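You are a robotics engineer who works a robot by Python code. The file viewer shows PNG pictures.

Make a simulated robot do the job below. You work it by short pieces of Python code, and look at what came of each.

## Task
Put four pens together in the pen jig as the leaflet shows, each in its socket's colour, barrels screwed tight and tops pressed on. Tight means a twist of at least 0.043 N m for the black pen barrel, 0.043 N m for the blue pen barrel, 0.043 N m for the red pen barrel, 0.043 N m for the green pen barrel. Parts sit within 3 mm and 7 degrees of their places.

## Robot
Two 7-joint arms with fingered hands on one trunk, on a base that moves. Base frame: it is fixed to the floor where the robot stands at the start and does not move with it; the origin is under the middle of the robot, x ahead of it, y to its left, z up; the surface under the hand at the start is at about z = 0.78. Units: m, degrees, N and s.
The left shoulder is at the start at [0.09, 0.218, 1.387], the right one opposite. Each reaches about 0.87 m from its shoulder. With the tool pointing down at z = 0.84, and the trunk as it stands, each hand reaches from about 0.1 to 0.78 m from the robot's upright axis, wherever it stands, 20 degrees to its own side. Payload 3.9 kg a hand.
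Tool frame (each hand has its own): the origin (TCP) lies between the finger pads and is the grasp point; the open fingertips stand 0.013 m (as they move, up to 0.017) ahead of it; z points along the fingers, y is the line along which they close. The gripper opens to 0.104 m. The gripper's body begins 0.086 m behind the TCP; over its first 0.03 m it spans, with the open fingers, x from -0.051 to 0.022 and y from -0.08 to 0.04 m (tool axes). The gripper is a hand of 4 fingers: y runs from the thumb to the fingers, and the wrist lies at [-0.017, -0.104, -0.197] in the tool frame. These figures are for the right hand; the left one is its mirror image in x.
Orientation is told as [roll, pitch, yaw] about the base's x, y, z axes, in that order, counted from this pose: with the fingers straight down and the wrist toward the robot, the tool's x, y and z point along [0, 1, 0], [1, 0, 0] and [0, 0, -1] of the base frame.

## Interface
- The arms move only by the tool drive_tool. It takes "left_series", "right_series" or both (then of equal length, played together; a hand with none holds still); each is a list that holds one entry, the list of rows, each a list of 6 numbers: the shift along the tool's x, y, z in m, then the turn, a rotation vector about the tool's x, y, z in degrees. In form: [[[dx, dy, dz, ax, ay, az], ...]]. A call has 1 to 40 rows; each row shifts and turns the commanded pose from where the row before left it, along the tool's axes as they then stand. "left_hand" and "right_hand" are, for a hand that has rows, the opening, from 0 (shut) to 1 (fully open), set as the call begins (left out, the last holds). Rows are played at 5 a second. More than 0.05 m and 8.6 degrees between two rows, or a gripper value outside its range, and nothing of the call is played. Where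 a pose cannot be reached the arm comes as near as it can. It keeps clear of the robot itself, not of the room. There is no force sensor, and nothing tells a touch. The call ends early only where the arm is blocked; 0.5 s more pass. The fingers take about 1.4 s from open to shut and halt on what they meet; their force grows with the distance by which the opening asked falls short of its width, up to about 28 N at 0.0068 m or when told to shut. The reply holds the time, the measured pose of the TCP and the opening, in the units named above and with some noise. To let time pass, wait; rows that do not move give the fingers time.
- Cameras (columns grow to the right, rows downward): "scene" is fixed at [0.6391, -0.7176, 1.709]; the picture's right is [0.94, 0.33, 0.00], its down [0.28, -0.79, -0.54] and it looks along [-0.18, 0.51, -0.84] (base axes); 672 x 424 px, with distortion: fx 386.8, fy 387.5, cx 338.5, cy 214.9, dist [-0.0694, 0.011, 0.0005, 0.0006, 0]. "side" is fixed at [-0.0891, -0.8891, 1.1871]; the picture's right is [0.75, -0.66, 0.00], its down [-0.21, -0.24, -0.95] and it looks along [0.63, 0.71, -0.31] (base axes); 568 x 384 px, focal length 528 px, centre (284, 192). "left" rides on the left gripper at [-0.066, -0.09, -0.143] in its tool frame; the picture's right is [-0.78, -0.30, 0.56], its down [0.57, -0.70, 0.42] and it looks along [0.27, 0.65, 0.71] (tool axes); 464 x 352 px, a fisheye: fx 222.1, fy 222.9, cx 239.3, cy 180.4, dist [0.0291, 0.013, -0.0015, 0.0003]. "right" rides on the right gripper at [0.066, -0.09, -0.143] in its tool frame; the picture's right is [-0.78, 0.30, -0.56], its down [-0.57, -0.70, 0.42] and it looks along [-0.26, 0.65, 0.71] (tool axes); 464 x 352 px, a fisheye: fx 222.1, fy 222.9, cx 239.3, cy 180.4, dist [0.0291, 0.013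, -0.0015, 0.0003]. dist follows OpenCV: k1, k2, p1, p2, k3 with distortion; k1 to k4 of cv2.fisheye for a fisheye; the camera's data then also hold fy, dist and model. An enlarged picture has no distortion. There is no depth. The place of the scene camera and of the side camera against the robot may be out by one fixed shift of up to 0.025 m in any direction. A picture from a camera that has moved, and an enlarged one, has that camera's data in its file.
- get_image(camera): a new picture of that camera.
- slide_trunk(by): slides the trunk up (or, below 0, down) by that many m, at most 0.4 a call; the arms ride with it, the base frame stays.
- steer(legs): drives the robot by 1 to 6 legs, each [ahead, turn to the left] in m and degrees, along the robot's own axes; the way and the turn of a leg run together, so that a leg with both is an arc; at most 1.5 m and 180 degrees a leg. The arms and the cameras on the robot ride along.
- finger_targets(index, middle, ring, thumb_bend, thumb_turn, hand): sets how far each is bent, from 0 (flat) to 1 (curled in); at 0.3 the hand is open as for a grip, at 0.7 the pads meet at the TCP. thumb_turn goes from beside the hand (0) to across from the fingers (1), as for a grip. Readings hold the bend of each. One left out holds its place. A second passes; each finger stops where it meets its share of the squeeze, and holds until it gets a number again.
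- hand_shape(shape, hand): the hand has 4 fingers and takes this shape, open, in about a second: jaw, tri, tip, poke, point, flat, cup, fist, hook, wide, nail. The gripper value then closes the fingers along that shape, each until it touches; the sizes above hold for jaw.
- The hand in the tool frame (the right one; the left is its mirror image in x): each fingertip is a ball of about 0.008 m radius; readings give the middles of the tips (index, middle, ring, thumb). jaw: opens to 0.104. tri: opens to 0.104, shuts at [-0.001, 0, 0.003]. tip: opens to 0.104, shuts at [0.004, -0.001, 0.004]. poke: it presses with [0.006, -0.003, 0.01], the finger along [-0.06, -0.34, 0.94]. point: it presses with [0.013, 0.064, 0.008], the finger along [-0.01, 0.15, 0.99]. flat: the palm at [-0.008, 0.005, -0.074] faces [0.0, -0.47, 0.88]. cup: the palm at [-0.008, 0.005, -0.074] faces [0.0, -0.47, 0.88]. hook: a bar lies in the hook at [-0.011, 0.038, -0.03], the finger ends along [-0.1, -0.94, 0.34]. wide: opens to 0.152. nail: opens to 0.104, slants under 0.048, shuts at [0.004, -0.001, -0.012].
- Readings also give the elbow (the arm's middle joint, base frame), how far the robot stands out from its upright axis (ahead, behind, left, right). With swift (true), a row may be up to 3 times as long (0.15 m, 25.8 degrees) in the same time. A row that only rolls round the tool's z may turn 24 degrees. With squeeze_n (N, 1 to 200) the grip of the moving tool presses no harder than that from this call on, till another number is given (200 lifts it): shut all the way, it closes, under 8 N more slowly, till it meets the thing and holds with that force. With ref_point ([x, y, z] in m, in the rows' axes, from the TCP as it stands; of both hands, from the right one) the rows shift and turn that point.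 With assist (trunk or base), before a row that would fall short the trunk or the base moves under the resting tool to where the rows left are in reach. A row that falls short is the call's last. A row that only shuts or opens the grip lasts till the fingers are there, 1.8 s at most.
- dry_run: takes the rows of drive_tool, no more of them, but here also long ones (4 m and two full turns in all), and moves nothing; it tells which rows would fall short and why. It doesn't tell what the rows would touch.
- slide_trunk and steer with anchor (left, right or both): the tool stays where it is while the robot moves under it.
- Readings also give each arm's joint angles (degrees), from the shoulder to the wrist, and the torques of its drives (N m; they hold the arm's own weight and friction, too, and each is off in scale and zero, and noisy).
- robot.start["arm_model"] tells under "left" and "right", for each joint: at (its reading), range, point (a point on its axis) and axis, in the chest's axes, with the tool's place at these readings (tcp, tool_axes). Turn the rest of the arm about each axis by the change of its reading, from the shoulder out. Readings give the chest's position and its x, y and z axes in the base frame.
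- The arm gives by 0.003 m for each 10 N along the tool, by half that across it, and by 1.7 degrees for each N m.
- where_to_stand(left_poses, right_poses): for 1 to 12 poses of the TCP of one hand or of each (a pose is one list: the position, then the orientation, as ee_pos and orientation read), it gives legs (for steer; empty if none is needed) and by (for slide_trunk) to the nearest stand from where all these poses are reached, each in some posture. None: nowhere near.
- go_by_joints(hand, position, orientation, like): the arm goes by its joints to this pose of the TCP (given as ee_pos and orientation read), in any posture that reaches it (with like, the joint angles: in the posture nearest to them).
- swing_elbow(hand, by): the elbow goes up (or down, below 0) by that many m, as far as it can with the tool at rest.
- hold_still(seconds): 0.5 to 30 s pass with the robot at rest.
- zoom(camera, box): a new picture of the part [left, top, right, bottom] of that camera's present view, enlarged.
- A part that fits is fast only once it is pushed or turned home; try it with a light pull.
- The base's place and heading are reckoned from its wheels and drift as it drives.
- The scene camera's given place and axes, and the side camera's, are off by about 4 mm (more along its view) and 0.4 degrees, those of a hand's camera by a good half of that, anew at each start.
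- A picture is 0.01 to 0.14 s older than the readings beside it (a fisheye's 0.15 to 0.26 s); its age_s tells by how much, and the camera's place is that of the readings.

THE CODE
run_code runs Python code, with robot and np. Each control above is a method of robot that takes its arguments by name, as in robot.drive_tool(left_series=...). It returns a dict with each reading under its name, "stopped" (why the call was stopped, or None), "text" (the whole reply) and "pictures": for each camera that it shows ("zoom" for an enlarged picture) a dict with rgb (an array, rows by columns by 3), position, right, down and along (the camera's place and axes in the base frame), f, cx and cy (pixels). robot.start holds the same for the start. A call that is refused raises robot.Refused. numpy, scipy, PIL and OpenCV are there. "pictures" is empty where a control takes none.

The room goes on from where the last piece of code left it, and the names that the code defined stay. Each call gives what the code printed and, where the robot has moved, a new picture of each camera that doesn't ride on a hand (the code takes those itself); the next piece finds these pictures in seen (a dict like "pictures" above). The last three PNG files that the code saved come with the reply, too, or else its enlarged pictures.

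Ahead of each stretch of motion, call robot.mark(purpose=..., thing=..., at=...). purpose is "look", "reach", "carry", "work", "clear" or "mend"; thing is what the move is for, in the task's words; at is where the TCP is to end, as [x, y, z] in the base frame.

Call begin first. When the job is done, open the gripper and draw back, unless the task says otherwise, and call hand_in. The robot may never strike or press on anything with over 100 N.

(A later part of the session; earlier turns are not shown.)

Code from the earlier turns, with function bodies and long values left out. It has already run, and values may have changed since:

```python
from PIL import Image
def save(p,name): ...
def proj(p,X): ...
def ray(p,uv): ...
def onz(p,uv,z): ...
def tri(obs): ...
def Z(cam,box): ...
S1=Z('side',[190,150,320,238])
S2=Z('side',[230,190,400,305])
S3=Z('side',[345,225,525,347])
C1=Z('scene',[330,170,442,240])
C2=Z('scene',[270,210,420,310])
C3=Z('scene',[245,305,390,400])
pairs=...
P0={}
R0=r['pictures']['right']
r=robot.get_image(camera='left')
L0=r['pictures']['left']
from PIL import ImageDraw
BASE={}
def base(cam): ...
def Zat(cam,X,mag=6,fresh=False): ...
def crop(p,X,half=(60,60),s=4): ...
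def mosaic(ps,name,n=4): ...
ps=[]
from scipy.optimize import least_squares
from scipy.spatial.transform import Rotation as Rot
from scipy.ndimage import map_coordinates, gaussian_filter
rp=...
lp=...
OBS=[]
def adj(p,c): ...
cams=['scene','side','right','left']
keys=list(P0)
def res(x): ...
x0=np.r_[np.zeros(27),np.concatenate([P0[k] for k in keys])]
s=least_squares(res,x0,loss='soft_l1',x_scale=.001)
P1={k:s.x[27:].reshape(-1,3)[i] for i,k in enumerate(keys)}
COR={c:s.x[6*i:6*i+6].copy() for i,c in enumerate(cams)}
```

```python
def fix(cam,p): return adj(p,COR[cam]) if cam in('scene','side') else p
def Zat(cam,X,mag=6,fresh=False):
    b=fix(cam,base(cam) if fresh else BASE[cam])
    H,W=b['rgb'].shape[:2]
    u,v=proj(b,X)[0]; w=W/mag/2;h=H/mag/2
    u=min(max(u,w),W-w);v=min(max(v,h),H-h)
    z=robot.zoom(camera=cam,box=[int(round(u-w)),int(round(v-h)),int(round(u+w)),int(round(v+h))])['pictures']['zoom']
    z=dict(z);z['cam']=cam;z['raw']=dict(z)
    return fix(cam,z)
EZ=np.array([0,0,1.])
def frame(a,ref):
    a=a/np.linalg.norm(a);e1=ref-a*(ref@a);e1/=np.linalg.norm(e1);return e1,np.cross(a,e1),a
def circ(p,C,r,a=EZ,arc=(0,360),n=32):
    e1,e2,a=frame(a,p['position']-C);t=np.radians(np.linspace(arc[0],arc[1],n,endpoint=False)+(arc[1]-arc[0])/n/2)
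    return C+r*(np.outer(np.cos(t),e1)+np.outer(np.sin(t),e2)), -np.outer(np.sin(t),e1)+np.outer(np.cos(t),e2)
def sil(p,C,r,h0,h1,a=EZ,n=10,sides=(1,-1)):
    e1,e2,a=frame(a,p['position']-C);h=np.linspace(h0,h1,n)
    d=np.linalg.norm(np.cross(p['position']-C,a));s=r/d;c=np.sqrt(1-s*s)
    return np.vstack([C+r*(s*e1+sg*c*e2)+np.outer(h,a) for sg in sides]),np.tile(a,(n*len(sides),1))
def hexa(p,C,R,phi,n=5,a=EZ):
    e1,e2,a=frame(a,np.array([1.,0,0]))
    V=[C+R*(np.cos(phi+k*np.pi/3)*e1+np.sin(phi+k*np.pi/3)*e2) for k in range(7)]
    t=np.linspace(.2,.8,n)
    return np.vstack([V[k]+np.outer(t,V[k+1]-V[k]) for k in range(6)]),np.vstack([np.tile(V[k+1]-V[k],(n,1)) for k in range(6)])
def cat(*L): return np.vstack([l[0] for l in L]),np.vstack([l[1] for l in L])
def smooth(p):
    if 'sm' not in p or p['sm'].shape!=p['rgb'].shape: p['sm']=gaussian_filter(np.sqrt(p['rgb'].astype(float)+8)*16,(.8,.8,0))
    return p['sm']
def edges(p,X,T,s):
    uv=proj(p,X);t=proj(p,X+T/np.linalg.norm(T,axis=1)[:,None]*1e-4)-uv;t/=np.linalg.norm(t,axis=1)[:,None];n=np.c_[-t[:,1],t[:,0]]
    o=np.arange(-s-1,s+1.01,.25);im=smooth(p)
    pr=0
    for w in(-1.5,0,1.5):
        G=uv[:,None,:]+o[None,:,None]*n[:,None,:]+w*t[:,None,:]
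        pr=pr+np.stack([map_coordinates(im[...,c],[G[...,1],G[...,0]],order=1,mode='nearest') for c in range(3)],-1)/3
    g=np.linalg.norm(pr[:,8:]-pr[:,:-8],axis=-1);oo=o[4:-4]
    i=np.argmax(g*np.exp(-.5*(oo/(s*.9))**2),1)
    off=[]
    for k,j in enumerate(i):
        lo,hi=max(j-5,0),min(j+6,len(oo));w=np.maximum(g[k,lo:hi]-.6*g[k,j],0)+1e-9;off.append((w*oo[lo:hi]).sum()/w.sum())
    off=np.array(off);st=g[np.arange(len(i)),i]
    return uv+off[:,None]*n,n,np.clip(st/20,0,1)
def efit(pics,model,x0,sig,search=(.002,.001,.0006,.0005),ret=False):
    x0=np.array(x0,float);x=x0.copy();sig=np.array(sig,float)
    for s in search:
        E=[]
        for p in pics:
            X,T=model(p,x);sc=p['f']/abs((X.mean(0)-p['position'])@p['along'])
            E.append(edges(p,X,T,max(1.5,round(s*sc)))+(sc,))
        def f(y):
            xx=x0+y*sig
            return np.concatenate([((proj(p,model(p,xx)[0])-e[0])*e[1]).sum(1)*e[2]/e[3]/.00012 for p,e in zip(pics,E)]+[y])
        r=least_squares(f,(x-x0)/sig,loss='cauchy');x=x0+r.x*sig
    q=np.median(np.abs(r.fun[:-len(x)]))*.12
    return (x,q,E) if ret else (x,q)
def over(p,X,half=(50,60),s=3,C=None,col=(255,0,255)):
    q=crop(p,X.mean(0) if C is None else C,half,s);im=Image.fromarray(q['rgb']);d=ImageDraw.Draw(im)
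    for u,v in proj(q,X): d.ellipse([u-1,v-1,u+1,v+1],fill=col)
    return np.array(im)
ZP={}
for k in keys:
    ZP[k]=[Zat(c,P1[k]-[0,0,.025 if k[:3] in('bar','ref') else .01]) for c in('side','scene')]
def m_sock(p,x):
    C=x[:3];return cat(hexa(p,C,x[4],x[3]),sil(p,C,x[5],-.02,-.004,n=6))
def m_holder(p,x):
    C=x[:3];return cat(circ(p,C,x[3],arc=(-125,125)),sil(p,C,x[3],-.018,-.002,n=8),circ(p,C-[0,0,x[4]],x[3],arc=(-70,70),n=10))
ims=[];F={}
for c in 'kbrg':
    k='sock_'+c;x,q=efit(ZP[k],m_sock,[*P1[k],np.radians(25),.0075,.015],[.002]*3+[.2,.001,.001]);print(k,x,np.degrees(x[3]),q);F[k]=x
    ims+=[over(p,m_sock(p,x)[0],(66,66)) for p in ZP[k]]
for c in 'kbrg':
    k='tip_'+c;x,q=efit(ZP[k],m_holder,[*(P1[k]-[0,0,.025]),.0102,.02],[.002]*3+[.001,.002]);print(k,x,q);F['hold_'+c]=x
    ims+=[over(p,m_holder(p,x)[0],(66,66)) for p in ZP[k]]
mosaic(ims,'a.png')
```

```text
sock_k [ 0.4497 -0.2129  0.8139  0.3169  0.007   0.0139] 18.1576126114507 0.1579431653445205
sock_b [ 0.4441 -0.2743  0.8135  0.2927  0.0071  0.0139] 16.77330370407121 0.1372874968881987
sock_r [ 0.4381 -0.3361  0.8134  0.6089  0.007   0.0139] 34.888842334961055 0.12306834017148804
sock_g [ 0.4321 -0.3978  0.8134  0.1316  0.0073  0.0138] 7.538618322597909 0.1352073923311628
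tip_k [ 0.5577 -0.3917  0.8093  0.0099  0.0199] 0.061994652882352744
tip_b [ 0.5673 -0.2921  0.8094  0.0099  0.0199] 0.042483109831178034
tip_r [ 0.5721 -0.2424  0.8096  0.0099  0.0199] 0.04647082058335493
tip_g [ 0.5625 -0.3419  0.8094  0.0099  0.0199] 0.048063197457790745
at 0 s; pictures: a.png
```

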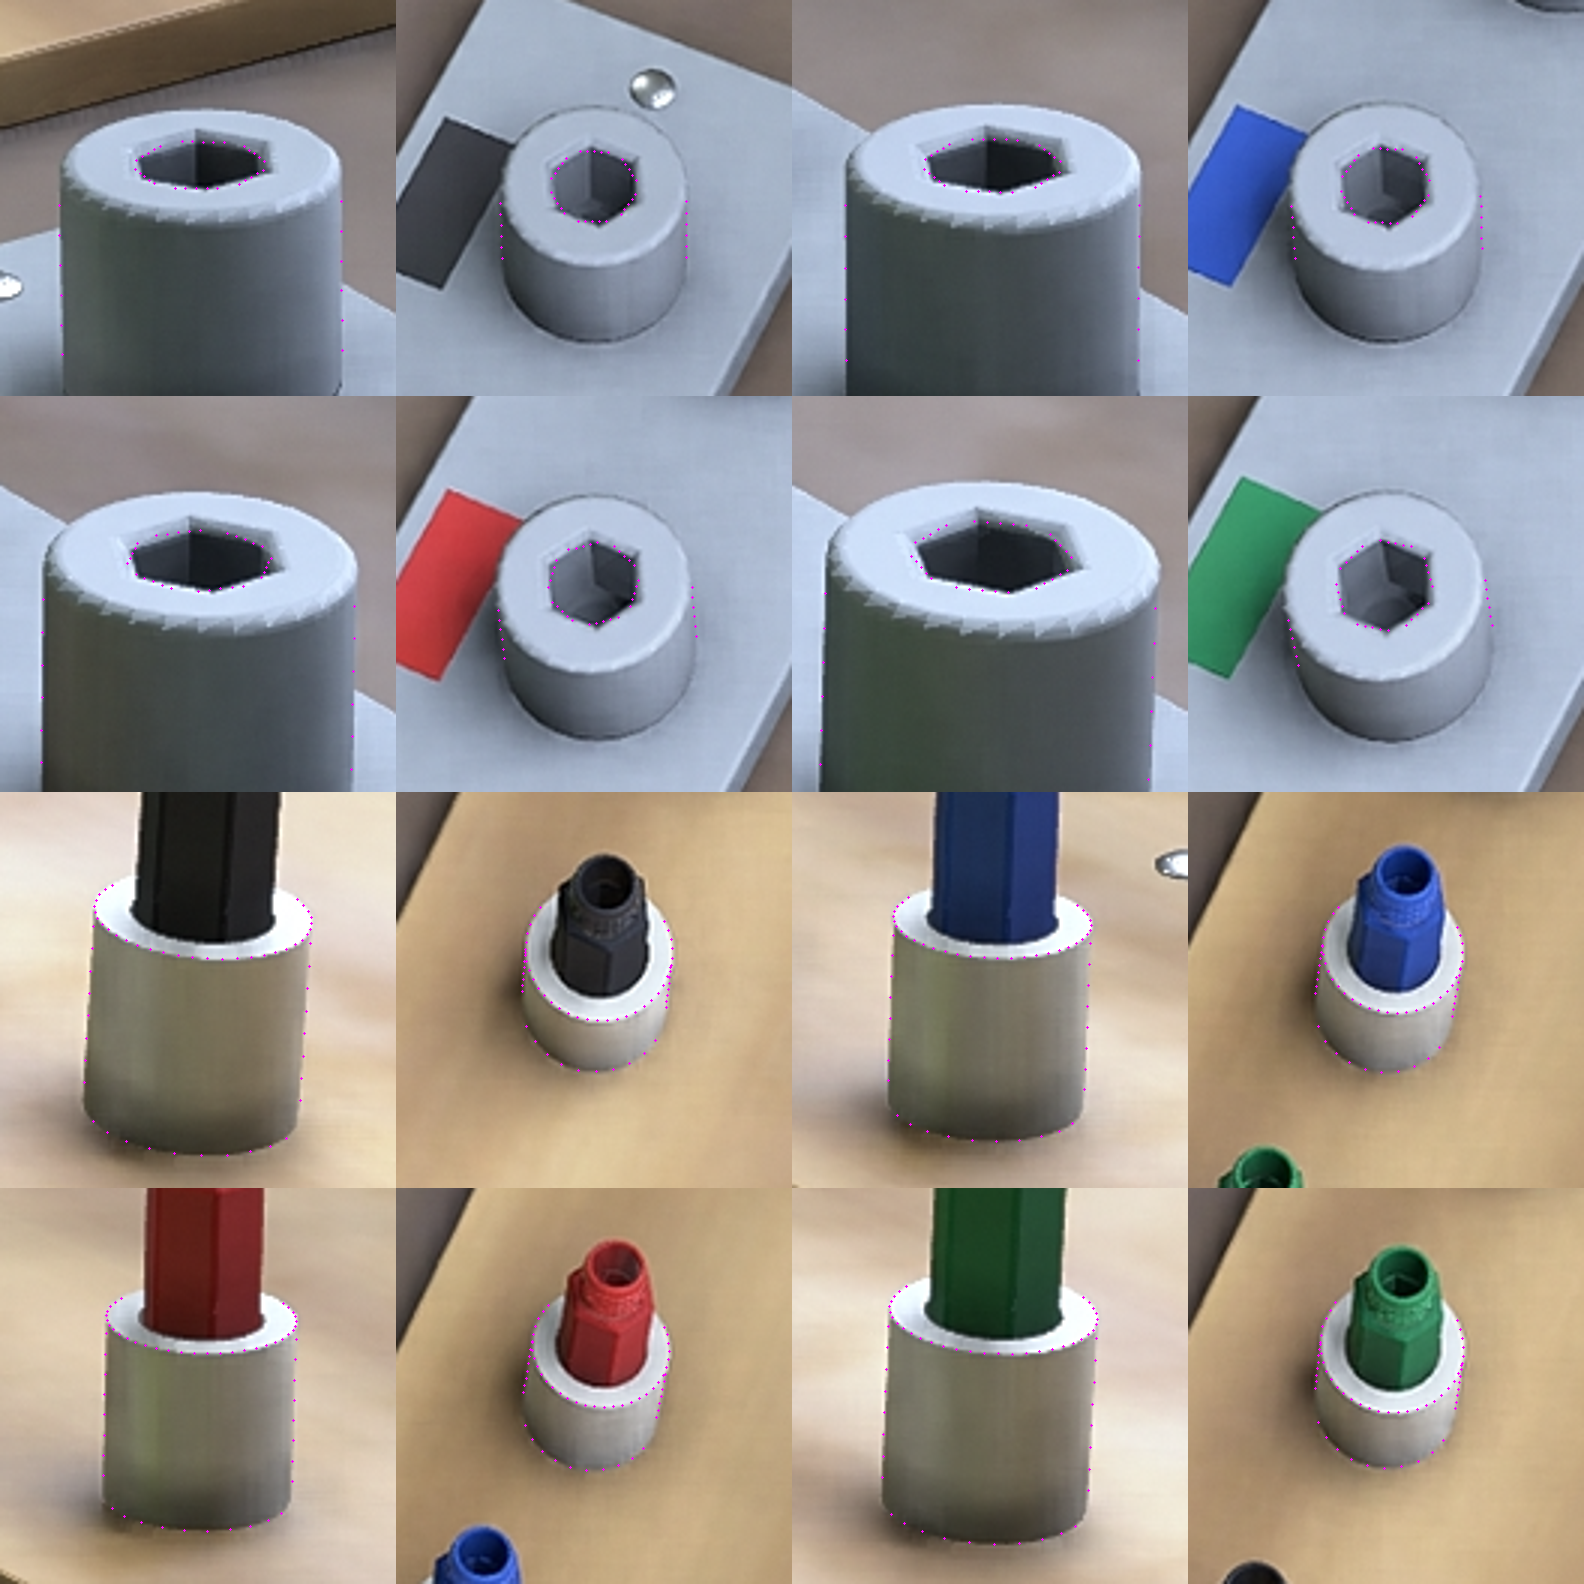

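```python
def m_sock(p,x):
    C=x[:3];e=p['position']-C
    X,T=hexa(p,C,x[4],x[3]); near=((X-C)@e)>0
    X2,T2=hexa(p,C-[0,0,x[7]],x[6],x[3]); far=((X2-C)[:,:2]@e[:2])<0
    return cat((X,T),(X2[far],T2[far]),sil(p,C,x[5],-.02,-.004,n=6))
def m_tip(p,x,a=EZ):   # x: top centre, phi, Rhex, r_thread, r_bore, h_thread
    C=x[:3];e=p['position']-C;L=[]
    e1,e2,a=frame(a,np.array([1.,0,0]))
    for k in range(6):
        d=np.cos(x[3]+k*np.pi/3)*e1+np.sin(x[3]+k*np.pi/3)*e2
        eh=e-a*(e@a)
        if d@eh/np.linalg.norm(eh)>-.45:
            L.append((C+x[4]*d+np.outer(np.linspace(-.012,-.021,8),a),np.tile(a,(8,1))))
    return cat(*L,circ(p,C,x[6],a,n=20),sil(p,C,x[5],-.0065,-.0015,a,n=5),circ(p,C,x[5]-.0003,a,arc=(110,250),n=8))
ims=[]
for c in 'kbrg':
    k='sock_'+c;x,q=efit(ZP[k],m_sock,[*F[k][:3],np.radians(-5.5),.0083,.0139,.007,.001],[.002]*3+[.1,.0005,.001,.0005,.0005],search=(.0006,.0005,.0004));print(k,x,np.degrees(x[3]),q);F[k]=x
    if c in 'kg':ims+=[over(p,m_sock(p,x)[0],(66,66)) for p in ZP[k]]
for c in 'kbrg':
    k='tip_'+c;x,q=efit(ZP[k],m_tip,[*F['hold_'+c][:2],.8338,np.radians(-5.5),.0067,.0048,.0037],[.001]*3+[.1,.0005,.0003,.0003],search=(.001,.0005,.0004));print(k,x,np.degrees(x[3]),q);F[k]=x
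    if c in 'kr':ims+=[over(p,m_tip(p,x)[0],(66,66)) for p in ZP[k]]
def m_cyl(p,x,h=.009): # top centre, r, height
    C=x[:3];return cat(circ(p,C,x[3],arc=(100,260),n=10),sil(p,C,x[3],-x[4]+.001,-.001,n=8),circ(p,C-[0,0,x[4]],x[3],arc=(-70,70),n=10))
def m_sprh(p,x):
    C=x[:3];return cat(circ(p,C,x[3],arc=(90,135),n=4),circ(p,C,x[3],arc=(225,270),n=4),sil(p,C,x[3],-x[4]+.001,-.001,n=8),circ(p,C-[0,0,x[4]],x[3],arc=(-80,80),n=14))
for i in '1234':
    k='spr'+i;x,q=efit(ZP[k],m_sprh,[*P1[k][:2],.7997,.005,.01],[.002]*3+[.0005,.001]);print(k,x,q);F[k]=x
    if i=='1':ims+=[over(p,m_sprh(p,x)[0],(66,66)) for p in ZP[k]]
def m_ref(p,x):
    C=x[:3];return cat(sil(p,C,x[3],-.035,-.003,n=14),circ(p,C-[0,0,.0005],x[3]-.0002,arc=(120,240),n=8),circ(p,C-[0,0,x[4]],x[3],arc=(-50,50),n=6))
for c in 'kbrg':
    k='ref_'+c;x,q=efit(ZP[k],m_ref,[*P1[k],.0028,.037],[.002]*3+[.0005,.002]);print(k,x,q);F[k]=x
    if c=='r':ims+=[over(p,m_ref(p,x)[0],(66,66)) for p in ZP[k]]
def m_bar(p,x):
    C=x[:3];return cat(circ(p,C,x[3]),circ(p,C,x[4],n=20),sil(p,C,x[3],-x[5]+.002,-.035,n=12),circ(p,C-[0,0,x[5]],x[3],arc=(-70,70),n=10))
for c in 'kbrg':
    k='bar_'+c;x,q=efit(ZP[k],m_bar,[*P1[k],.0065,.0046,.069],[.002]*3+[.0005,.0005,.002],search=(.001,.0007,.0005));print(k,x,q);F[k]=x
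    if c=='r':ims+=[over(p,m_bar(p,x)[0],(66,66),C=x[:3]-[0,0,.01]) for p in ZP[k]]
def m_top(p,x): # button top centre, r_btn, r_body, h1 (shoulder), h2 (body bottom)
    C=x[:3];return cat(circ(p,C-[0,0,.0005],x[3]-.0002,arc=(110,250),n=8),sil(p,C,x[3],-.005,-.0015,n=3),sil(p,C,x[4],-x[6]+.001,-x[5]-.0015,n=8),circ(p,C-[0,0,x[6]],x[4],arc=(-70,70),n=12),circ(p,C-[0,0,x[5]+.0008],x[4]-.0002,arc=(90,130),n=4),circ(p,C-[0,0,x[5]+.0008],x[4]-.0002,arc=(230,270),n=4))
for c in 'kbrg':
    k='top_'+c;x,q=efit(ZP[k],m_top,[*P1[k],.0032,.0064,.007,.0175],[.002]*3+[.0005,.0005,.001,.001],search=(.0015,.0007,.0005));print(k,x,q);F[k]=x
    if c=='r':ims+=[over(p,m_top(p,x)[0],(66,66)) for p in ZP[k]]
mosaic(ims,'a.png')
```

```text
sock_k [ 0.4498 -0.213   0.8142 -0.0836  0.007   0.0139  0.0074  0.0007] -4.788425077919714 0.06870447613745008
sock_b [ 0.4439 -0.2745  0.8139 -0.0879  0.007   0.0139  0.0072  0.0005] -5.03394713536214 0.08727588229883633
sock_r [ 0.438  -0.3362  0.8138 -0.0851  0.007   0.0138  0.0073  0.0005] -4.877453665519455 0.06985317866486508
sock_g [ 0.4321 -0.3978  0.8136 -0.0788  0.007   0.0138  0.0072  0.0005] -4.514896406778412 0.08316444904887363
tip_k [ 0.5578 -0.3916  0.8341 -0.038   0.0064  0.0045  0.0036] -2.175094517984991 0.08111548559922303
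tip_b [ 0.5674 -0.2921  0.8342 -0.0346  0.0064  0.0045  0.0035] -1.9803085884246925 0.06179039299208869
tip_r [ 0.5722 -0.2422  0.8343 -0.0593  0.0064  0.0044  0.0035] -3.395659664293872 0.10495148871658279
tip_g [ 0.5626 -0.3419  0.8342 -0.0279  0.0064  0.0039  0.0034] -1.5997537492283904 0.06629748970914377
spr1 [ 0.4399 -0.0538  0.7997  0.0049  0.0097] 0.054675755573961475
spr2 [ 0.4361 -0.0936  0.7996  0.0049  0.0098] 0.06016013579936247
spr3 [ 0.4896 -0.0585  0.7998  0.0049  0.0097] 0.05005985199493615
spr4 [ 0.4858 -0.0984  0.7997  0.0049  0.0098] 0.05386573715291877
ref_k [ 0.5852 -0.1084  0.8866  0.0028  0.0347] 0.06434808287165267
ref_b [ 0.6445 -0.0671  0.8868  0.0028  0.0349] 0.047148046380334985
ref_r [ 0.5807 -0.1535  0.8869  0.0028  0.035 ] 0.05427695383500938
ref_g [ 0.5894 -0.0634  0.8867  0.0027  0.0348] 0.04709728794904479
bar_k [ 0.5405 -0.5707  0.8585  0.0059  0.0044  0.0694] 0.06700059125580386
bar_b [ 0.5501 -0.4713  0.8588  0.0059  0.0043  0.0695] 0.0753345239404994
bar_r [ 0.6002 -0.5764  0.8585  0.0059  0.0044  0.0695] 0.12005992457755882
bar_g [ 0.5454 -0.521   0.8586  0.0059  0.0044  0.0695] 0.08822763692293481
top_k [ 0.446  -0.5117  0.8193  0.003   0.0058  0.0081  0.018 ] 0.09071112333385638
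top_b [ 0.3967 -0.5069  0.8191  0.0029  0.0058  0.008   0.0181] 0.09146910925848081
top_r [ 0.4419 -0.5562  0.8163  0.0028  0.0058  0.0053  0.0153] 0.11345549785253797
top_g [ 0.3921 -0.5518  0.8192  0.0029  0.0059  0.0082  0.018 ] 0.09689407369358963
at 0 s; pictures: a.png
```

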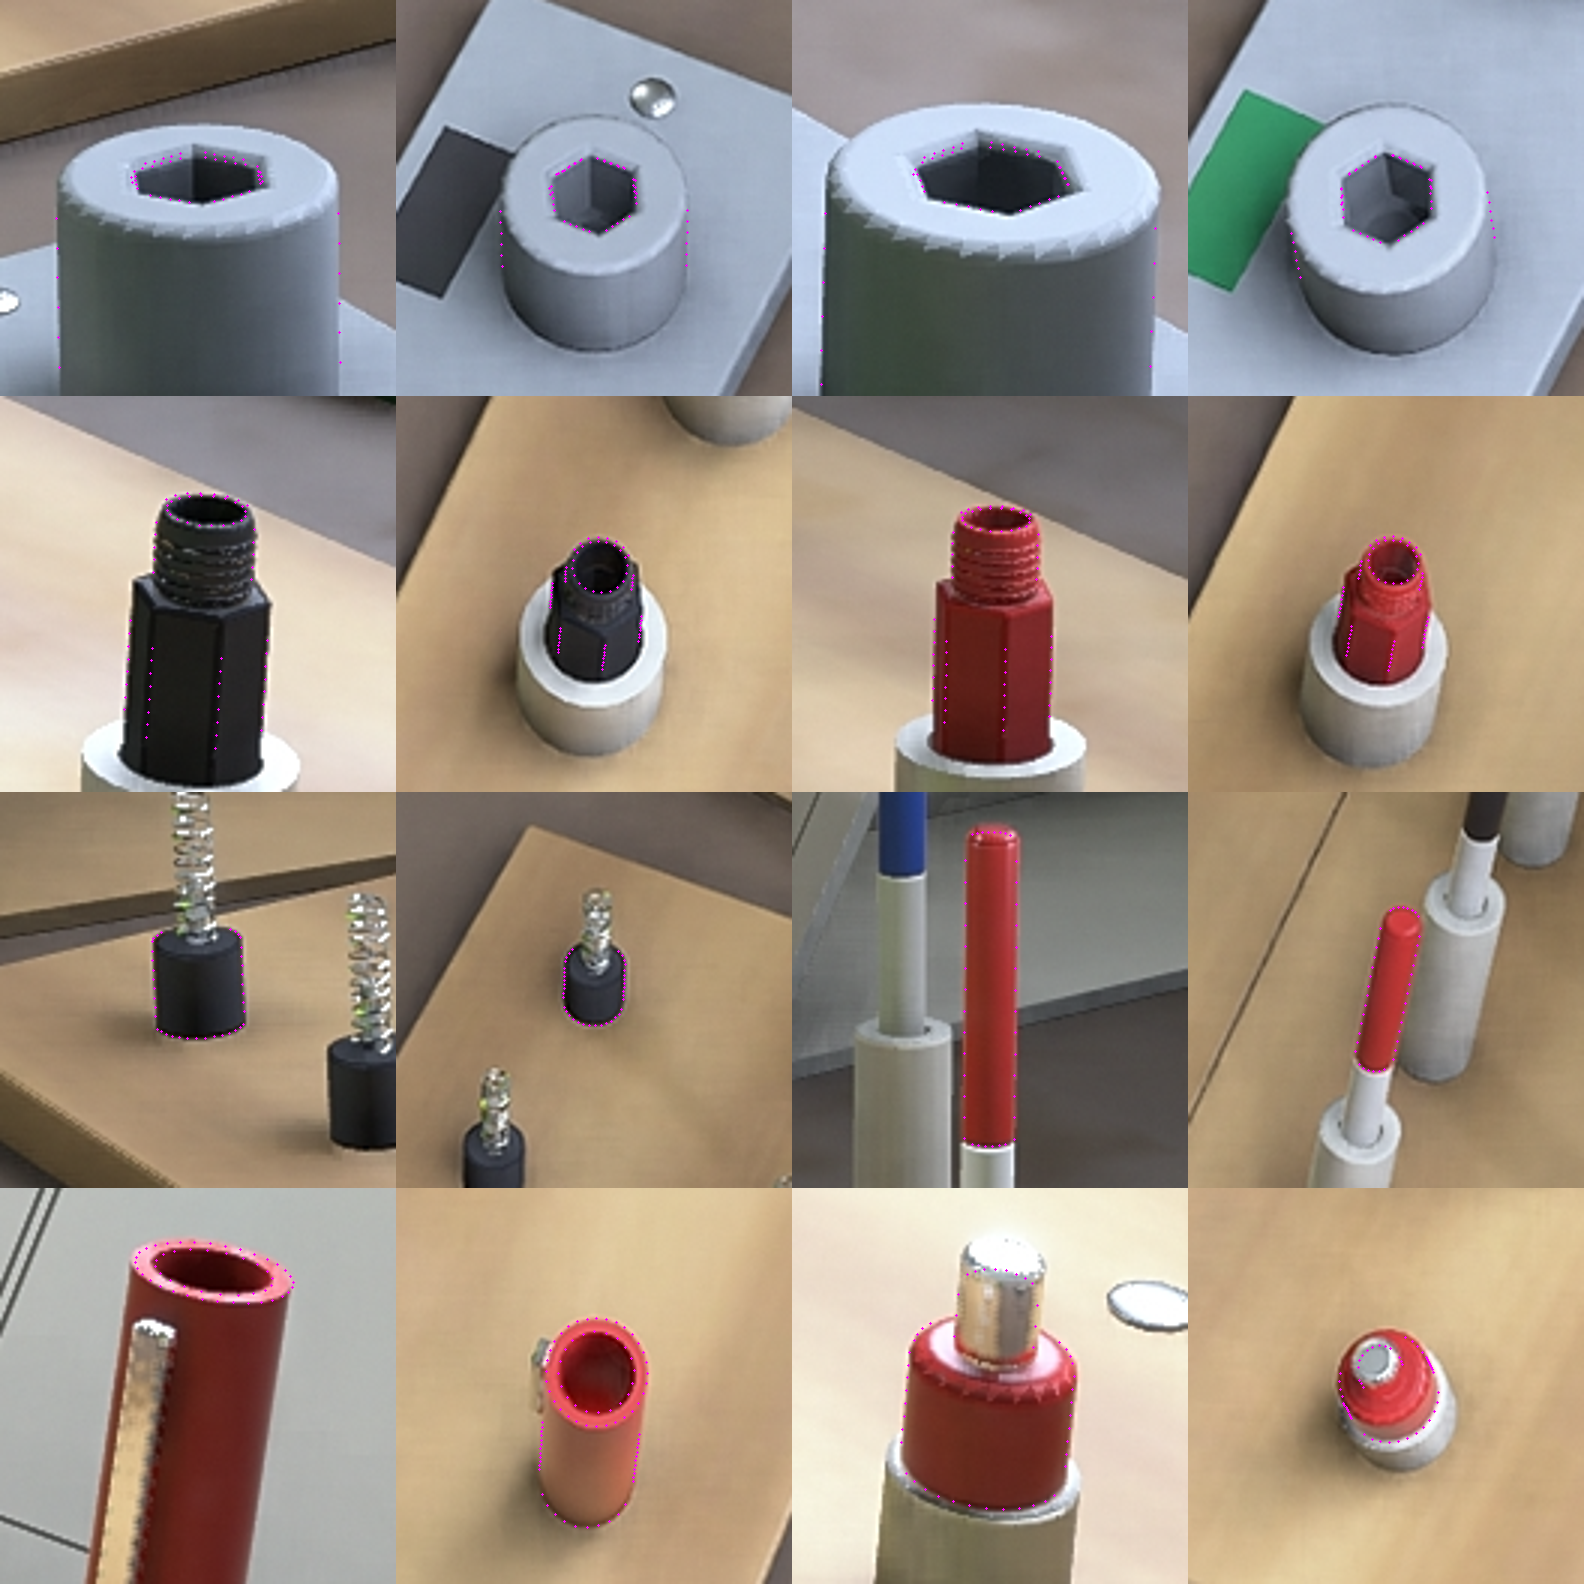

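```python
st=robot.start
sb=fix('side',BASE['side']);cb=fix('scene',BASE['scene'])
a=fix('side',Z('side',[130,90,310,215]));save(a,'a.png')
b=fix('scene',Z('scene',[330,80,480,200]));save(b,'b.png')
X=np.array(st['right_ee_pos'])
ps=[Zat('side',X+[0.06,0,0.02],5),Zat('side',X+[-0.06,0,0.02],5),Zat('right',X+[0.06,0,0.0],3),Zat('right',X+[-0.06,0,0.0],3)]
mosaic(ps,'c.png',2)
```

```text
at 0 s; pictures: a.png, b.png, c.png
```

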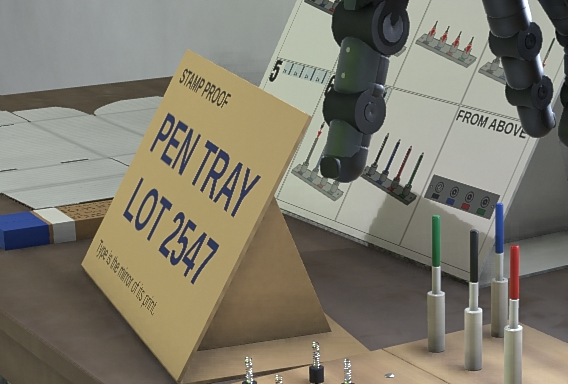

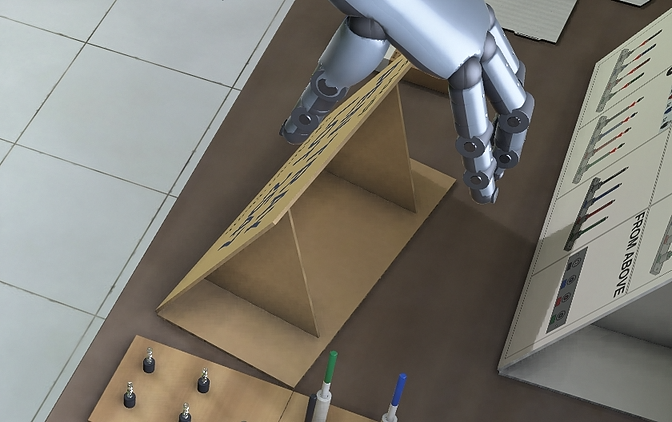

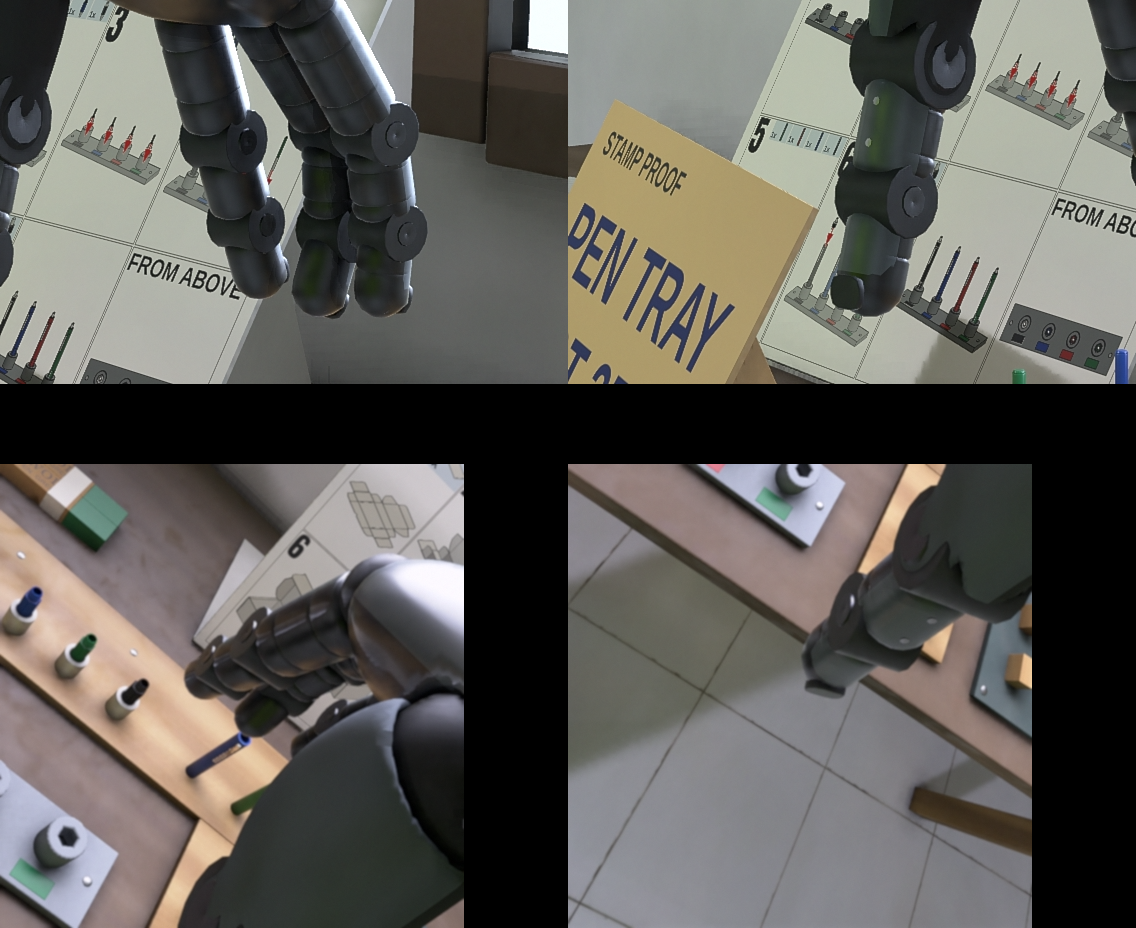

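```python
print('card top near',tri([(a,(310,116)),(b,(276,222))]))
print('card bottom near',onz(b,(156,311),.78),onz(a,(181,384),.78),'far bottom',onz(a,(82,265),.78),'base back',onz(b,(293,386),.78))
print('card top far',onz(a,(188,49),.975))
print('mailer',onz(cb,(400,333),.78),tri([(cb,(503,320)),(sb,(502,94))]))
R00=np.array([[0,1,0],[1,0,0],[0,0,-1.]]).T
def Rm(o): return Rot.from_euler('xyz',o,degrees=True).as_matrix()@R00
def rows_for(p0,R0_,way):
    rows=[];p=np.array(p0,float);R=R0_
    for q,Q in way:
        rows.append([*(R.T@(np.array(q)-p)),*np.degrees(Rot.from_matrix(R.T@Q).as_rotvec())]);p=np.array(q,float);R=Q
    return [[float(v) for v in r] for r in rows]
p0=st['right_ee_pos']
for c in 'kg':
  for sg in(1,-1):
    X=[*F['sock_'+c][:2],.9]
    way=[(X,Rm([0,0,0]))]+[(X,Rm([0,0,sg*y])) for y in range(15,181,15)]
    r=robot.dry_run(right_series=[rows_for(p0,Rm([0,0,0]),way)]);print(c,sg,r['text'])
```

```text
card top near (array([ 0.5223, -0.0143,  0.9579]), [0.0002021836953805022, 0.00020218369538030237])
card bottom near [0.4238 0.0169 0.78  ] [0.4315 0.019  0.78  ] far bottom [0.5168 0.3207 0.78  ] base back [ 0.5598 -0.0231  0.78  ]
card top far [0.553  0.1891 0.975 ]
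mailer [ 0.6836 -0.4272  0.78  ] (array([ 0.8334, -0.4302,  1.0416]), [0.0012416431485565253, 0.0012416431485564024])
k 1 every row is in reach
right fingertips at the last pose, as now bent (base frame): [[0.391, -0.225, 0.897], [0.39, -0.202, 0.896], [0.391, -0.178, 0.9], [0.51, -0.213, 0.899]]
k -1 right hand would fall short: row 9, 10, 11, 12, 13 (row 9: the arm would meet the robot's body; short by 0.0 m and 5.0 degrees; another posture of the arm reaches the last pose; with assist the robot looks for a place from which the rows are in reach)
right fingertips at the last pose, as now bent (base frame): [[0.391, -0.225, 0.897], [0.39, -0.202, 0.896], [0.391, -0.178, 0.9], [0.51, -0.213, 0.899]]
g 1 every row is in reach
right fingertips at the last pose, as now bent (base frame): [[0.374, -0.41, 0.897], [0.373, -0.387, 0.896], [0.374, -0.363, 0.9], [0.493, -0.398, 0.899]]
g -1 every row is in reach
right fingertips at the last pose, as now bent (base frame): [[0.374, -0.41, 0.897], [0.373, -0.387, 0.896], [0.374, -0.363, 0.9], [0.493, -0.398, 0.899]]
at 0 s; pictures: scene, side
```

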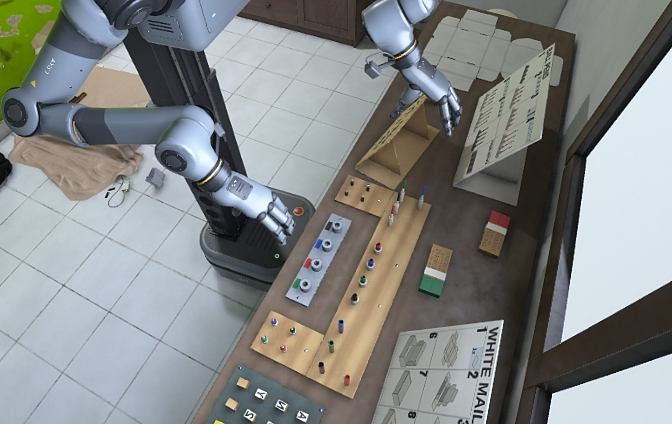

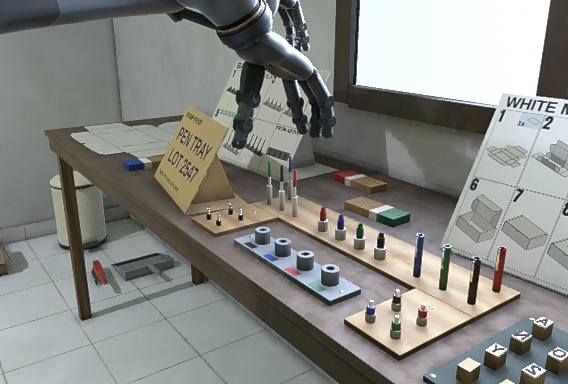

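```python
import time
rs=[robot.zoom(camera='right',box=[200,150,277,208]) for i in range(12)]
print(rs[0].keys()); print(rs[0]['text'])
print(np.array([r['pictures']['zoom']['position'] for r in rs]))
print(np.array([r['pictures']['zoom']['along'] for r in rs]))
r=robot.get_image(camera='right');print(r.keys(),r['text'])
```

```text
dict_keys(['stopped', 'text', '5.94 times; it has an f, cx and cy of its own', 'pictures'])
5.94 times; it has an f, cx and cy of its own
[[ 0.2544 -0.3084  1.1709]
 [ 0.2544 -0.3084  1.1709]
 [ 0.2544 -0.3084  1.1709]
 [ 0.2544 -0.3084  1.1709]
 [ 0.2544 -0.3084  1.1709]
 [ 0.2544 -0.3084  1.1709]
 [ 0.2544 -0.3084  1.1709]
 [ 0.2544 -0.3084  1.1709]
 [ 0.2544 -0.3084  1.1709]
 [ 0.2544 -0.3084  1.1709]
 [ 0.2544 -0.3084  1.1709]
 [ 0.2544 -0.3084  1.1709]]
[[ 0.6484 -0.265  -0.7137]
 [ 0.6484 -0.265  -0.7137]
 [ 0.6484 -0.265  -0.7137]
 [ 0.6484 -0.265  -0.7137]
 [ 0.6484 -0.265  -0.7137]
 [ 0.6484 -0.265  -0.7137]
 [ 0.6484 -0.265  -0.7137]
 [ 0.6484 -0.265  -0.7137]
 [ 0.6484 -0.265  -0.7137]
 [ 0.6484 -0.265  -0.7137]
 [ 0.6484 -0.265  -0.7137]
 [ 0.6484 -0.265  -0.7137]]
dict_keys(['stopped', 'text', 'taken', 'pictures']) taken
at 0 s; pictures: 120_zoom.png, 121_zoom.png, 122_zoom.png
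```

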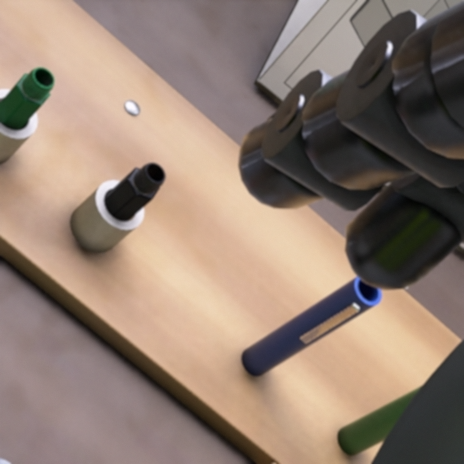

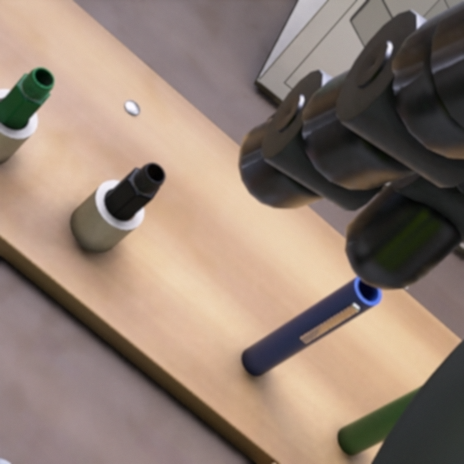

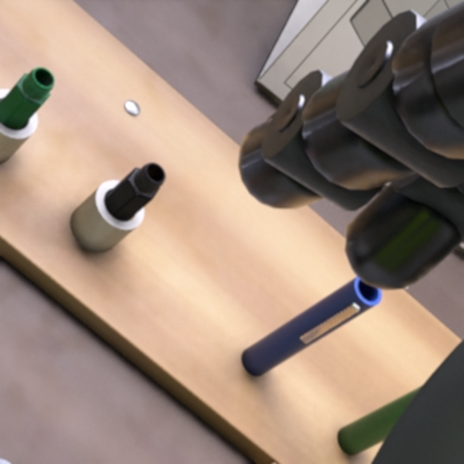

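```python
from scipy.spatial.transform import Slerp
CMD={'right':[np.array([0.3439,-0.3746,1.0274])*0+np.array(st['right_ee_pos']),Rm([0,0,0])],'left':[np.array(st['left_ee_pos']),Rm([0,0,0])]}
LOG=[]
def plan(p0,Ra,way,v=.2,acc=.35,blend=.03,vend=None,w=38.,vstart=None):
    # way: list of (pos,R[,vmax]); rounded corners, smooth speed
    P=[np.array(p0,float)]+[np.array(q[0],float) for q in way];Rs=[Ra]+[q[1] for q in way];V=[q[2] if len(q)>2 else v for q in way]
    n=len(P)-1
    ang=[np.degrees(Rot.from_matrix(Rs[i].T@Rs[i+1]).magnitude()) for i in range(n)]
    L=[max(np.linalg.norm(P[i+1]-P[i]),ang[i]/w*V[i],1e-6) for i in range(n)]
    cs=np.r_[0,np.cumsum(L)];S=np.linspace(0,cs[-1],1200)
    pos=np.stack([np.interp(S,cs,[p[j] for p in P]) for j in range(3)],1)
    for i in range(1,n):
        b0=min(blend,L[i-1]*(.5 if i>1 else .9));b1=min(blend,L[i]*(.5 if i<n-1 else .9));b0=b1=min(b0,b1)
        m=(S>cs[i]-b0)&(S<cs[i]+b1);t=((S[m]-cs[i]+b0)/(b0+b1))[:,None]
        A=P[i]+(P[i-1]-P[i])*b0/L[i-1];B=P[i]+(P[i+1]-P[i])*b1/L[i]
        pos[m]=(1-t)**2*A+2*t*(1-t)*P[i]+t*t*B
    seg=np.clip(np.searchsorted(cs,S,side='right')-1,0,n-1);vv=np.array(V)[seg].astype(float);ds=S[1]
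    vv[0]=vv[-1]=0
    for i in range(1,len(S)):vv[i]=min(vv[i],np.sqrt(vv[i-1]**2+2*acc*ds))
    for i in range(len(S)-2,-1,-1):vv[i]=min(vv[i],np.sqrt(vv[i+1]**2+2*acc*ds))
    T=np.r_[0,np.cumsum(2*ds/(vv[1:]+vv[:-1]))];N=max(1,int(np.ceil(T[-1]/.2)))
    s=np.interp(np.arange(1,N+1)/N*T[-1],T,S);s[-1]=cs[-1]
    sl=Slerp(cs,Rot.from_matrix(Rs))(np.clip(s,0,cs[-1])).as_matrix()
    return [(np.array([np.interp(s[k],S,pos[:,j]) for j in range(3)]),sl[k]) for k in range(N)]
def show(r,h='right'):
    print('t',r['t'],'stop',r['stopped'],'pos',r[h+'_ee_pos'],'cmd',CMD[h][0],'ori',r[h+'_orientation'],'w',r[h+'_width'],'tips',r[h+'_fingertips'])
    if 'short' in r['text'] or r['stopped']: print(r['text'])
def play(pts,op=None,sq=None,pre=0,post=0,left=None,quiet=False):
    global last
    rows=[[0.]*6]*pre+rows_for(*CMD['right'],pts)+[[0.]*6]*post
    kw={}
    if left is not None:
        lr=rows_for(*CMD['left'],left);n=max(len(lr),len(rows));lr+=[[0.]*6]*(n-len(lr));rows+=[[0.]*6]*(n-len(rows));kw['left_series']=[lr]
    if op is not None:kw['right_hand']=float(op)
    if sq is not None:kw['squeeze_n']=sq
    last=r=robot.drive_tool(right_series=[rows],**kw)
    if pts:CMD['right']=[pts[-1][0].copy(),pts[-1][1].copy()]
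    if left is not None:CMD['left']=[left[-1][0].copy(),left[-1][1].copy()]
    LOG.append((CMD['right'][0].copy(),CMD['right'][1].copy(),{k:v for k,v in r.items() if k!='pictures'}))
    if not quiet or r['stopped']:show(r)
    return r
def go(way,op=None,sq=None,pre=0,post=0,left=None,quiet=False,**k): return play(plan(*CMD['right'],way,**k),op,sq,pre,post,left,quiet)
def grip(op,sq=None,n=1,quiet=False): return play([],op,sq,pre=n,quiet=quiet)
def mark(p,t,at): robot.mark(purpose=p,thing=t,at=[float(v) for v in at])
YAW=24.5;RY=Rm([0,0,YAW])
tgt=np.array([*F['tip_k'][:2],.868])-RY@[.004,-.001,0]
mark('reach','black pen tip',tgt-[0,0,.045])
r=robot.hand_shape(shape='tip',hand='right');print(r['text'])
r=go([(tgt+[0,0,.06],RY),(tgt,RY)],op=.3,blend=.05);print(r['text'],r['pictures'].keys())
```

```text
t: 0.9
left_ee_pos: [0.5968, -0.0884, 1.1186]
left_orientation: [0.0, 0.0, 0.0]
left_width: 0.1036
left_shape: jaw
left_bend: [0.3, 0.3, 0.3, 0.3, 0.98]
left_fingertips: [[-0.0122, 0.0591, 0.0025], [0.0109, 0.0599, 0.0039], [0.0351, 0.0604, 0.0002], [-0.0005, -0.0594, 0.001]]
left_joint angles: [81.2, 27.3, -71.7, 79.2, -130.1, 75.4, -108.0]
left_joint torques: [17.84, 3.96, 8.37, 1.1, 0.05, -0.32, -0.03]
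left_elbow: [0.3776, 0.2496, 1.3607]
right_ee_pos: [0.3424, -0.3737, 1.028]
right_orientation: [0.0, 0.0, 0.0]
right_width: 0.098
right_shape: tip
right_bend: [0.32, 0.9, 0.93, 0.3, 0.98]
right_fingertips: [[0.0121, 0.0588, 0.0033], [-0.0113, -0.0031, -0.0408], [-0.0299, -0.0071, -0.0507], [-0.0001, -0.06, 0.0011]]
right_joint angles: [-44.3, 37.7, 10.9, 143.4, 30.8, -59.6, 14.4]
right_joint torques: [-0.75, 4.39, 5.81, 6.77, -0.98, 0.64, 0.0]
right_elbow: [-0.1128, -0.386, 1.2058]
trunk travel left (down, up): [-0.823, 0.117]
robot x, y, heading: [0.0, -0.0019, 0.2]
stands out: [0.674, 0.235, 0.313, 0.46]
chest position: [0.0008, -0.001, 1.37]
chest axes: [[1.0, 0.0, -0.0001], [0.0, 1.0, 0.0001], [0.0001, -0.0001, 1.0]]
t 3.5 stop None pos [0.5603, -0.3971, 0.8675] cmd [ 0.5604 -0.3949  0.868 ] ori [-0.2, 0.3, 24.6] w 0.0281 tips [[0.0088, 0.022, 0.0037], [-0.0111, -0.0026, -0.0462], [-0.03, -0.0075, -0.0529], [0.0001, -0.0243, 0.0041]]
t: 3.5
left_ee_pos: [0.5972, -0.0886, 1.1182]
left_orientation: [0.0, 0.0, 0.0]
left_width: 0.1036
left_shape: jaw
left_bend: [0.3, 0.3, 0.3, 0.3, 0.98]
left_fingertips: [[-0.0122, 0.0591, 0.0025], [0.0109, 0.0599, 0.0039], [0.0351, 0.0604, 0.0002], [-0.0005, -0.0594, 0.001]]
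left_joint angles: [81.2, 27.3, -71.7, 79.2, -130.1, 75.4, -108.0]
left_joint torques: [17.59, 3.87, 8.46, 0.77, 0.07, -0.35, -0.02]
left_elbow: [0.3776, 0.2496, 1.3607]
right_ee_pos: [0.5603, -0.3971, 0.8675]
right_orientation: [-0.2, 0.3, 24.6]
right_width: 0.0281
right_shape: tip
right_bend: [0.59, 0.93, 0.95, 0.59, 1.0]
right_fingertips: [[0.0088, 0.022, 0.0037], [-0.0111, -0.0026, -0.0462], [-0.03, -0.0075, -0.0529], [0.0001, -0.0243, 0.0041]]
right_joint angles: [7.5, 43.3, -15.4, 81.0, 59.2, -45.4, -24.7]
right_joint torques: [9.13, 9.1, 7.18, 6.12, -0.67, 0.65, 0.09]
right_elbow: [0.1335, -0.4132, 1.1607]
right joints allow a turn about the tool's z of: [160.0, -60.0]
trunk travel left (down, up): [-0.823, 0.117]
robot x, y, heading: [0.0, -0.0019, 0.2]
stands out: [0.674, 0.235, 0.313, 0.497]
chest position: [0.0012, -0.001, 1.37]
chest axes: [[1.0, 0.0, -0.0004], [0.0, 1.0, 0.0002], [0.0004, -0.0002, 1.0]] dict_keys([])
at 4 s; pictures: scene, side
```

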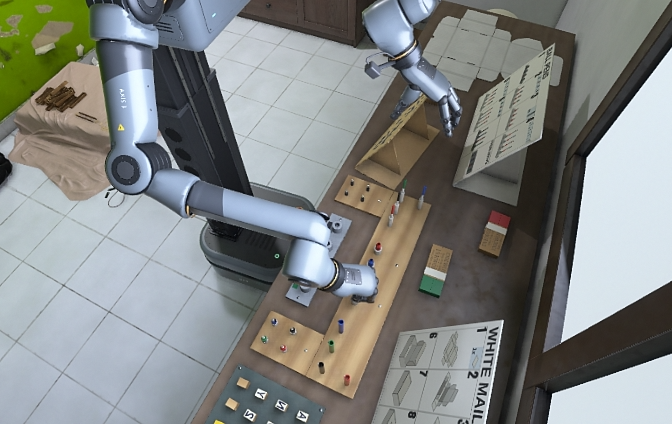

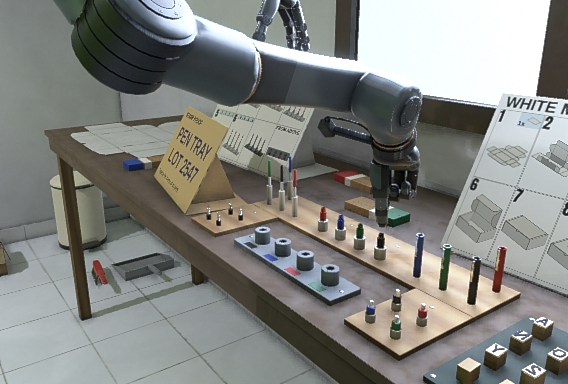

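```python
for c in ['right','side','scene']: base(c)
Rb=BASE['right'];print({a:b for a,b in Rb.items() if a!='rgb'})
def campose_tool(p,r):
    R=Rm(r['right_orientation']);t=np.array(r['right_ee_pos'])
    return R.T@(p['position']-t),R.T@np.c_[p['right'],p['down'],p['along']]
print(campose_tool(Rb,last));print(campose_tool(R0,st))
X=np.array(last['right_ee_pos'])
ps=[Zat('right',X-[0,0,.015],3),Zat('side',X-[0,0,.015],5),Zat('scene',X-[0,0,.015],6)]
mosaic(ps,'a.png',3)
Image.fromarray(Rb['rgb']).resize((928,704),Image.BICUBIC).save('b.png')
```

```text
{'position': array([ 0.4502, -0.3748,  1.0099]), 'right': array([ 0.5926, -0.5803,  0.5587]), 'down': array([-0.4006, -0.814 , -0.4205]), 'along': array([ 0.6988,  0.0254, -0.7148]), 'f': 222.1, 'cx': 239.3, 'cy': 180.4, 'fy': 222.9, 'dist': array([ 0.0291,  0.013 , -0.0015,  0.0003]), 'model': 'fisheye', 'age_s': 0.167}
(array([ 0.0656, -0.0916, -0.1422]), array([[-0.7763, -0.5719, -0.2653],
       [ 0.2943, -0.7009,  0.6497],
       [-0.5575,  0.4262,  0.7123]]))
(array([ 0.0653, -0.0881, -0.143 ]), array([[-0.7763, -0.572 , -0.265 ],
       [ 0.2956, -0.7016,  0.6484],
       [-0.5568,  0.425 ,  0.7137]]))
at 4 s; pictures: b.png
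```

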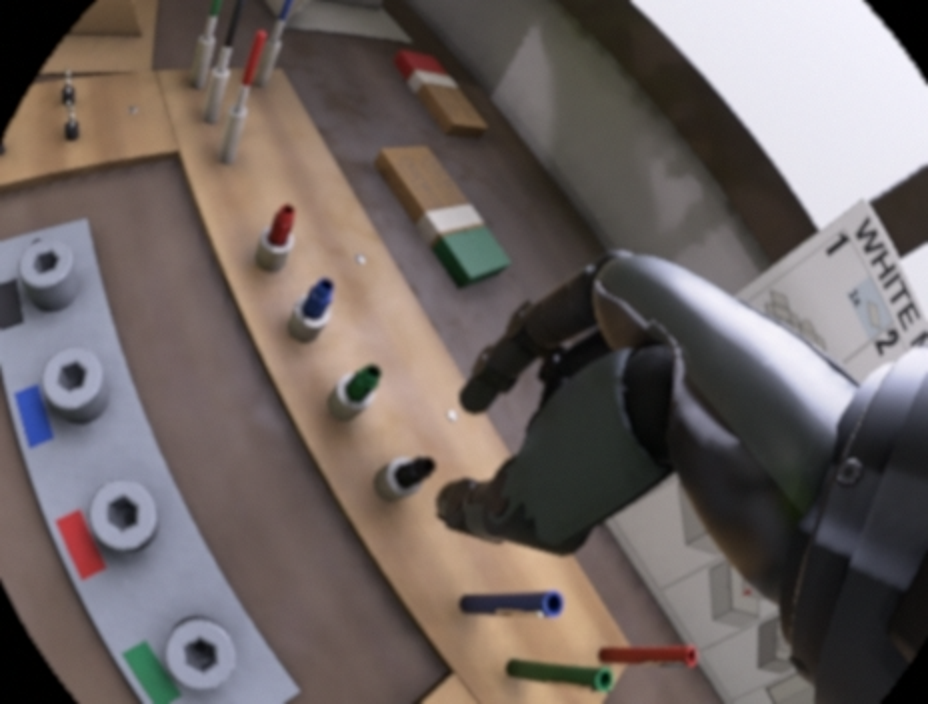

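```python
def gfit(items,x0,sig,search=(.003,.0015,.0007,.0005)):
    # items: (pic, fn) ; fn(pic,x)->(cam,X,T)
    x0=np.array(x0,float);x=x0.copy();sig=np.array(sig,float)
    for s in search:
        E=[]
        for p,fn in items:
            smooth(p);q,X,T=fn(p,x);sc=q['f']/abs((X.mean(0)-q['position'])@q['along'])
            uv,n,w=edges(q,X,T,max(1.5,round(s*sc)));H,W=p['rgb'].shape[:2]
            w=w*((uv[:,0]>4)&(uv[:,0]<W-4)&(uv[:,1]>4)&(uv[:,1]<H-4));E.append((uv,n,w,sc))
        def f(y):
            xx=x0+y*sig;out=[]
            for (p,fn),e in zip(items,E):
                q,X,T=fn(p,xx);out.append(((proj(q,X)-e[0])*e[1]).sum(1)*e[2]/e[3]/.00012)
            return np.concatenate(out+[y])
        r=least_squares(f,(x-x0)/sig,loss='cauchy',f_scale=max(1,s/.0007),max_nfev=25);x=x0+r.x*sig
    return x,np.median(np.abs(r.fun[:-len(x)]))*.12
def m_sock2(p,x):
    C=x[:3];e=p['position']-C;el=np.degrees(np.arcsin(e[2]/np.linalg.norm(e)))
    return cat(m_sock(p,x),circ(p,C-[0,0,.024],.0139,arc=(-70,70),n=10))
def objmodel(k):
    f={'sock':m_sock,'hold':m_holder,'bar_':m_bar,'ref_':m_ref}.get(k[:4],m_sprh)
    return lambda p:f(p,F[k])
for c in 'kbrg':F['sock_'+c][3]=np.radians(-5.3)
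def pnp(names,c0=np.zeros(6),mag=5,search=(.004,.002,.001,.0005),sig=[.003]*3+[.01]*3):
    items=[];b=base('right')
    for k in names:
        z=Zat('right',F[k][:3]-[0,0,.008 if k[:3] not in('bar','ref') else .025],mag)
        def fn(p,x,k=k):
            q=adj(p,x);return (q,)+objmodel(k)(q)
        items.append((z,fn))
    c,q=gfit(items,c0,sig,search)
    return c,q,items
c,q,items=pnp(['sock_k','sock_b','sock_r','sock_g','hold_r','hold_b','hold_g','hold_k','bar_b','ref_r','spr4'])
print(c,np.degrees(c[3:]),q)
mosaic([over(*fn(p,c)[:2],(130,130),1) for p,fn in items],'a.png',6)
X=np.array(last['right_ee_pos'])
zr=adj(Zat('right',X,3),c);zs=Zat('side',X-[0,0,.01],6)
R=Rm(last['right_orientation']);tips=[X+R@t for t in np.array(last['right_fingertips'])[[0,3]]]
def sph(p,C,r=.008,arc=(0,360),n=24):
    d=p['position']-C;d/=np.linalg.norm(d);e1,e2,_=frame(d,-EZ);t=np.radians(np.linspace(arc[0],arc[1],n))
    return C+r*(np.outer(np.cos(t),e1)+np.outer(np.sin(t),e2)),-np.outer(np.sin(t),e1)+np.outer(np.cos(t),e2)
mosaic([over(p,np.vstack([sph(p,t)[0] for t in tips]),(130,130),3) for p in(zr,zs)],'b.png')
```

```text
[ 0.0019  0.0026 -0.0002  0.004   0.005   0.0021] [0.2276 0.2856 0.1209] 0.10427677671832113
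at 4 s; pictures: a.png, b.png
```

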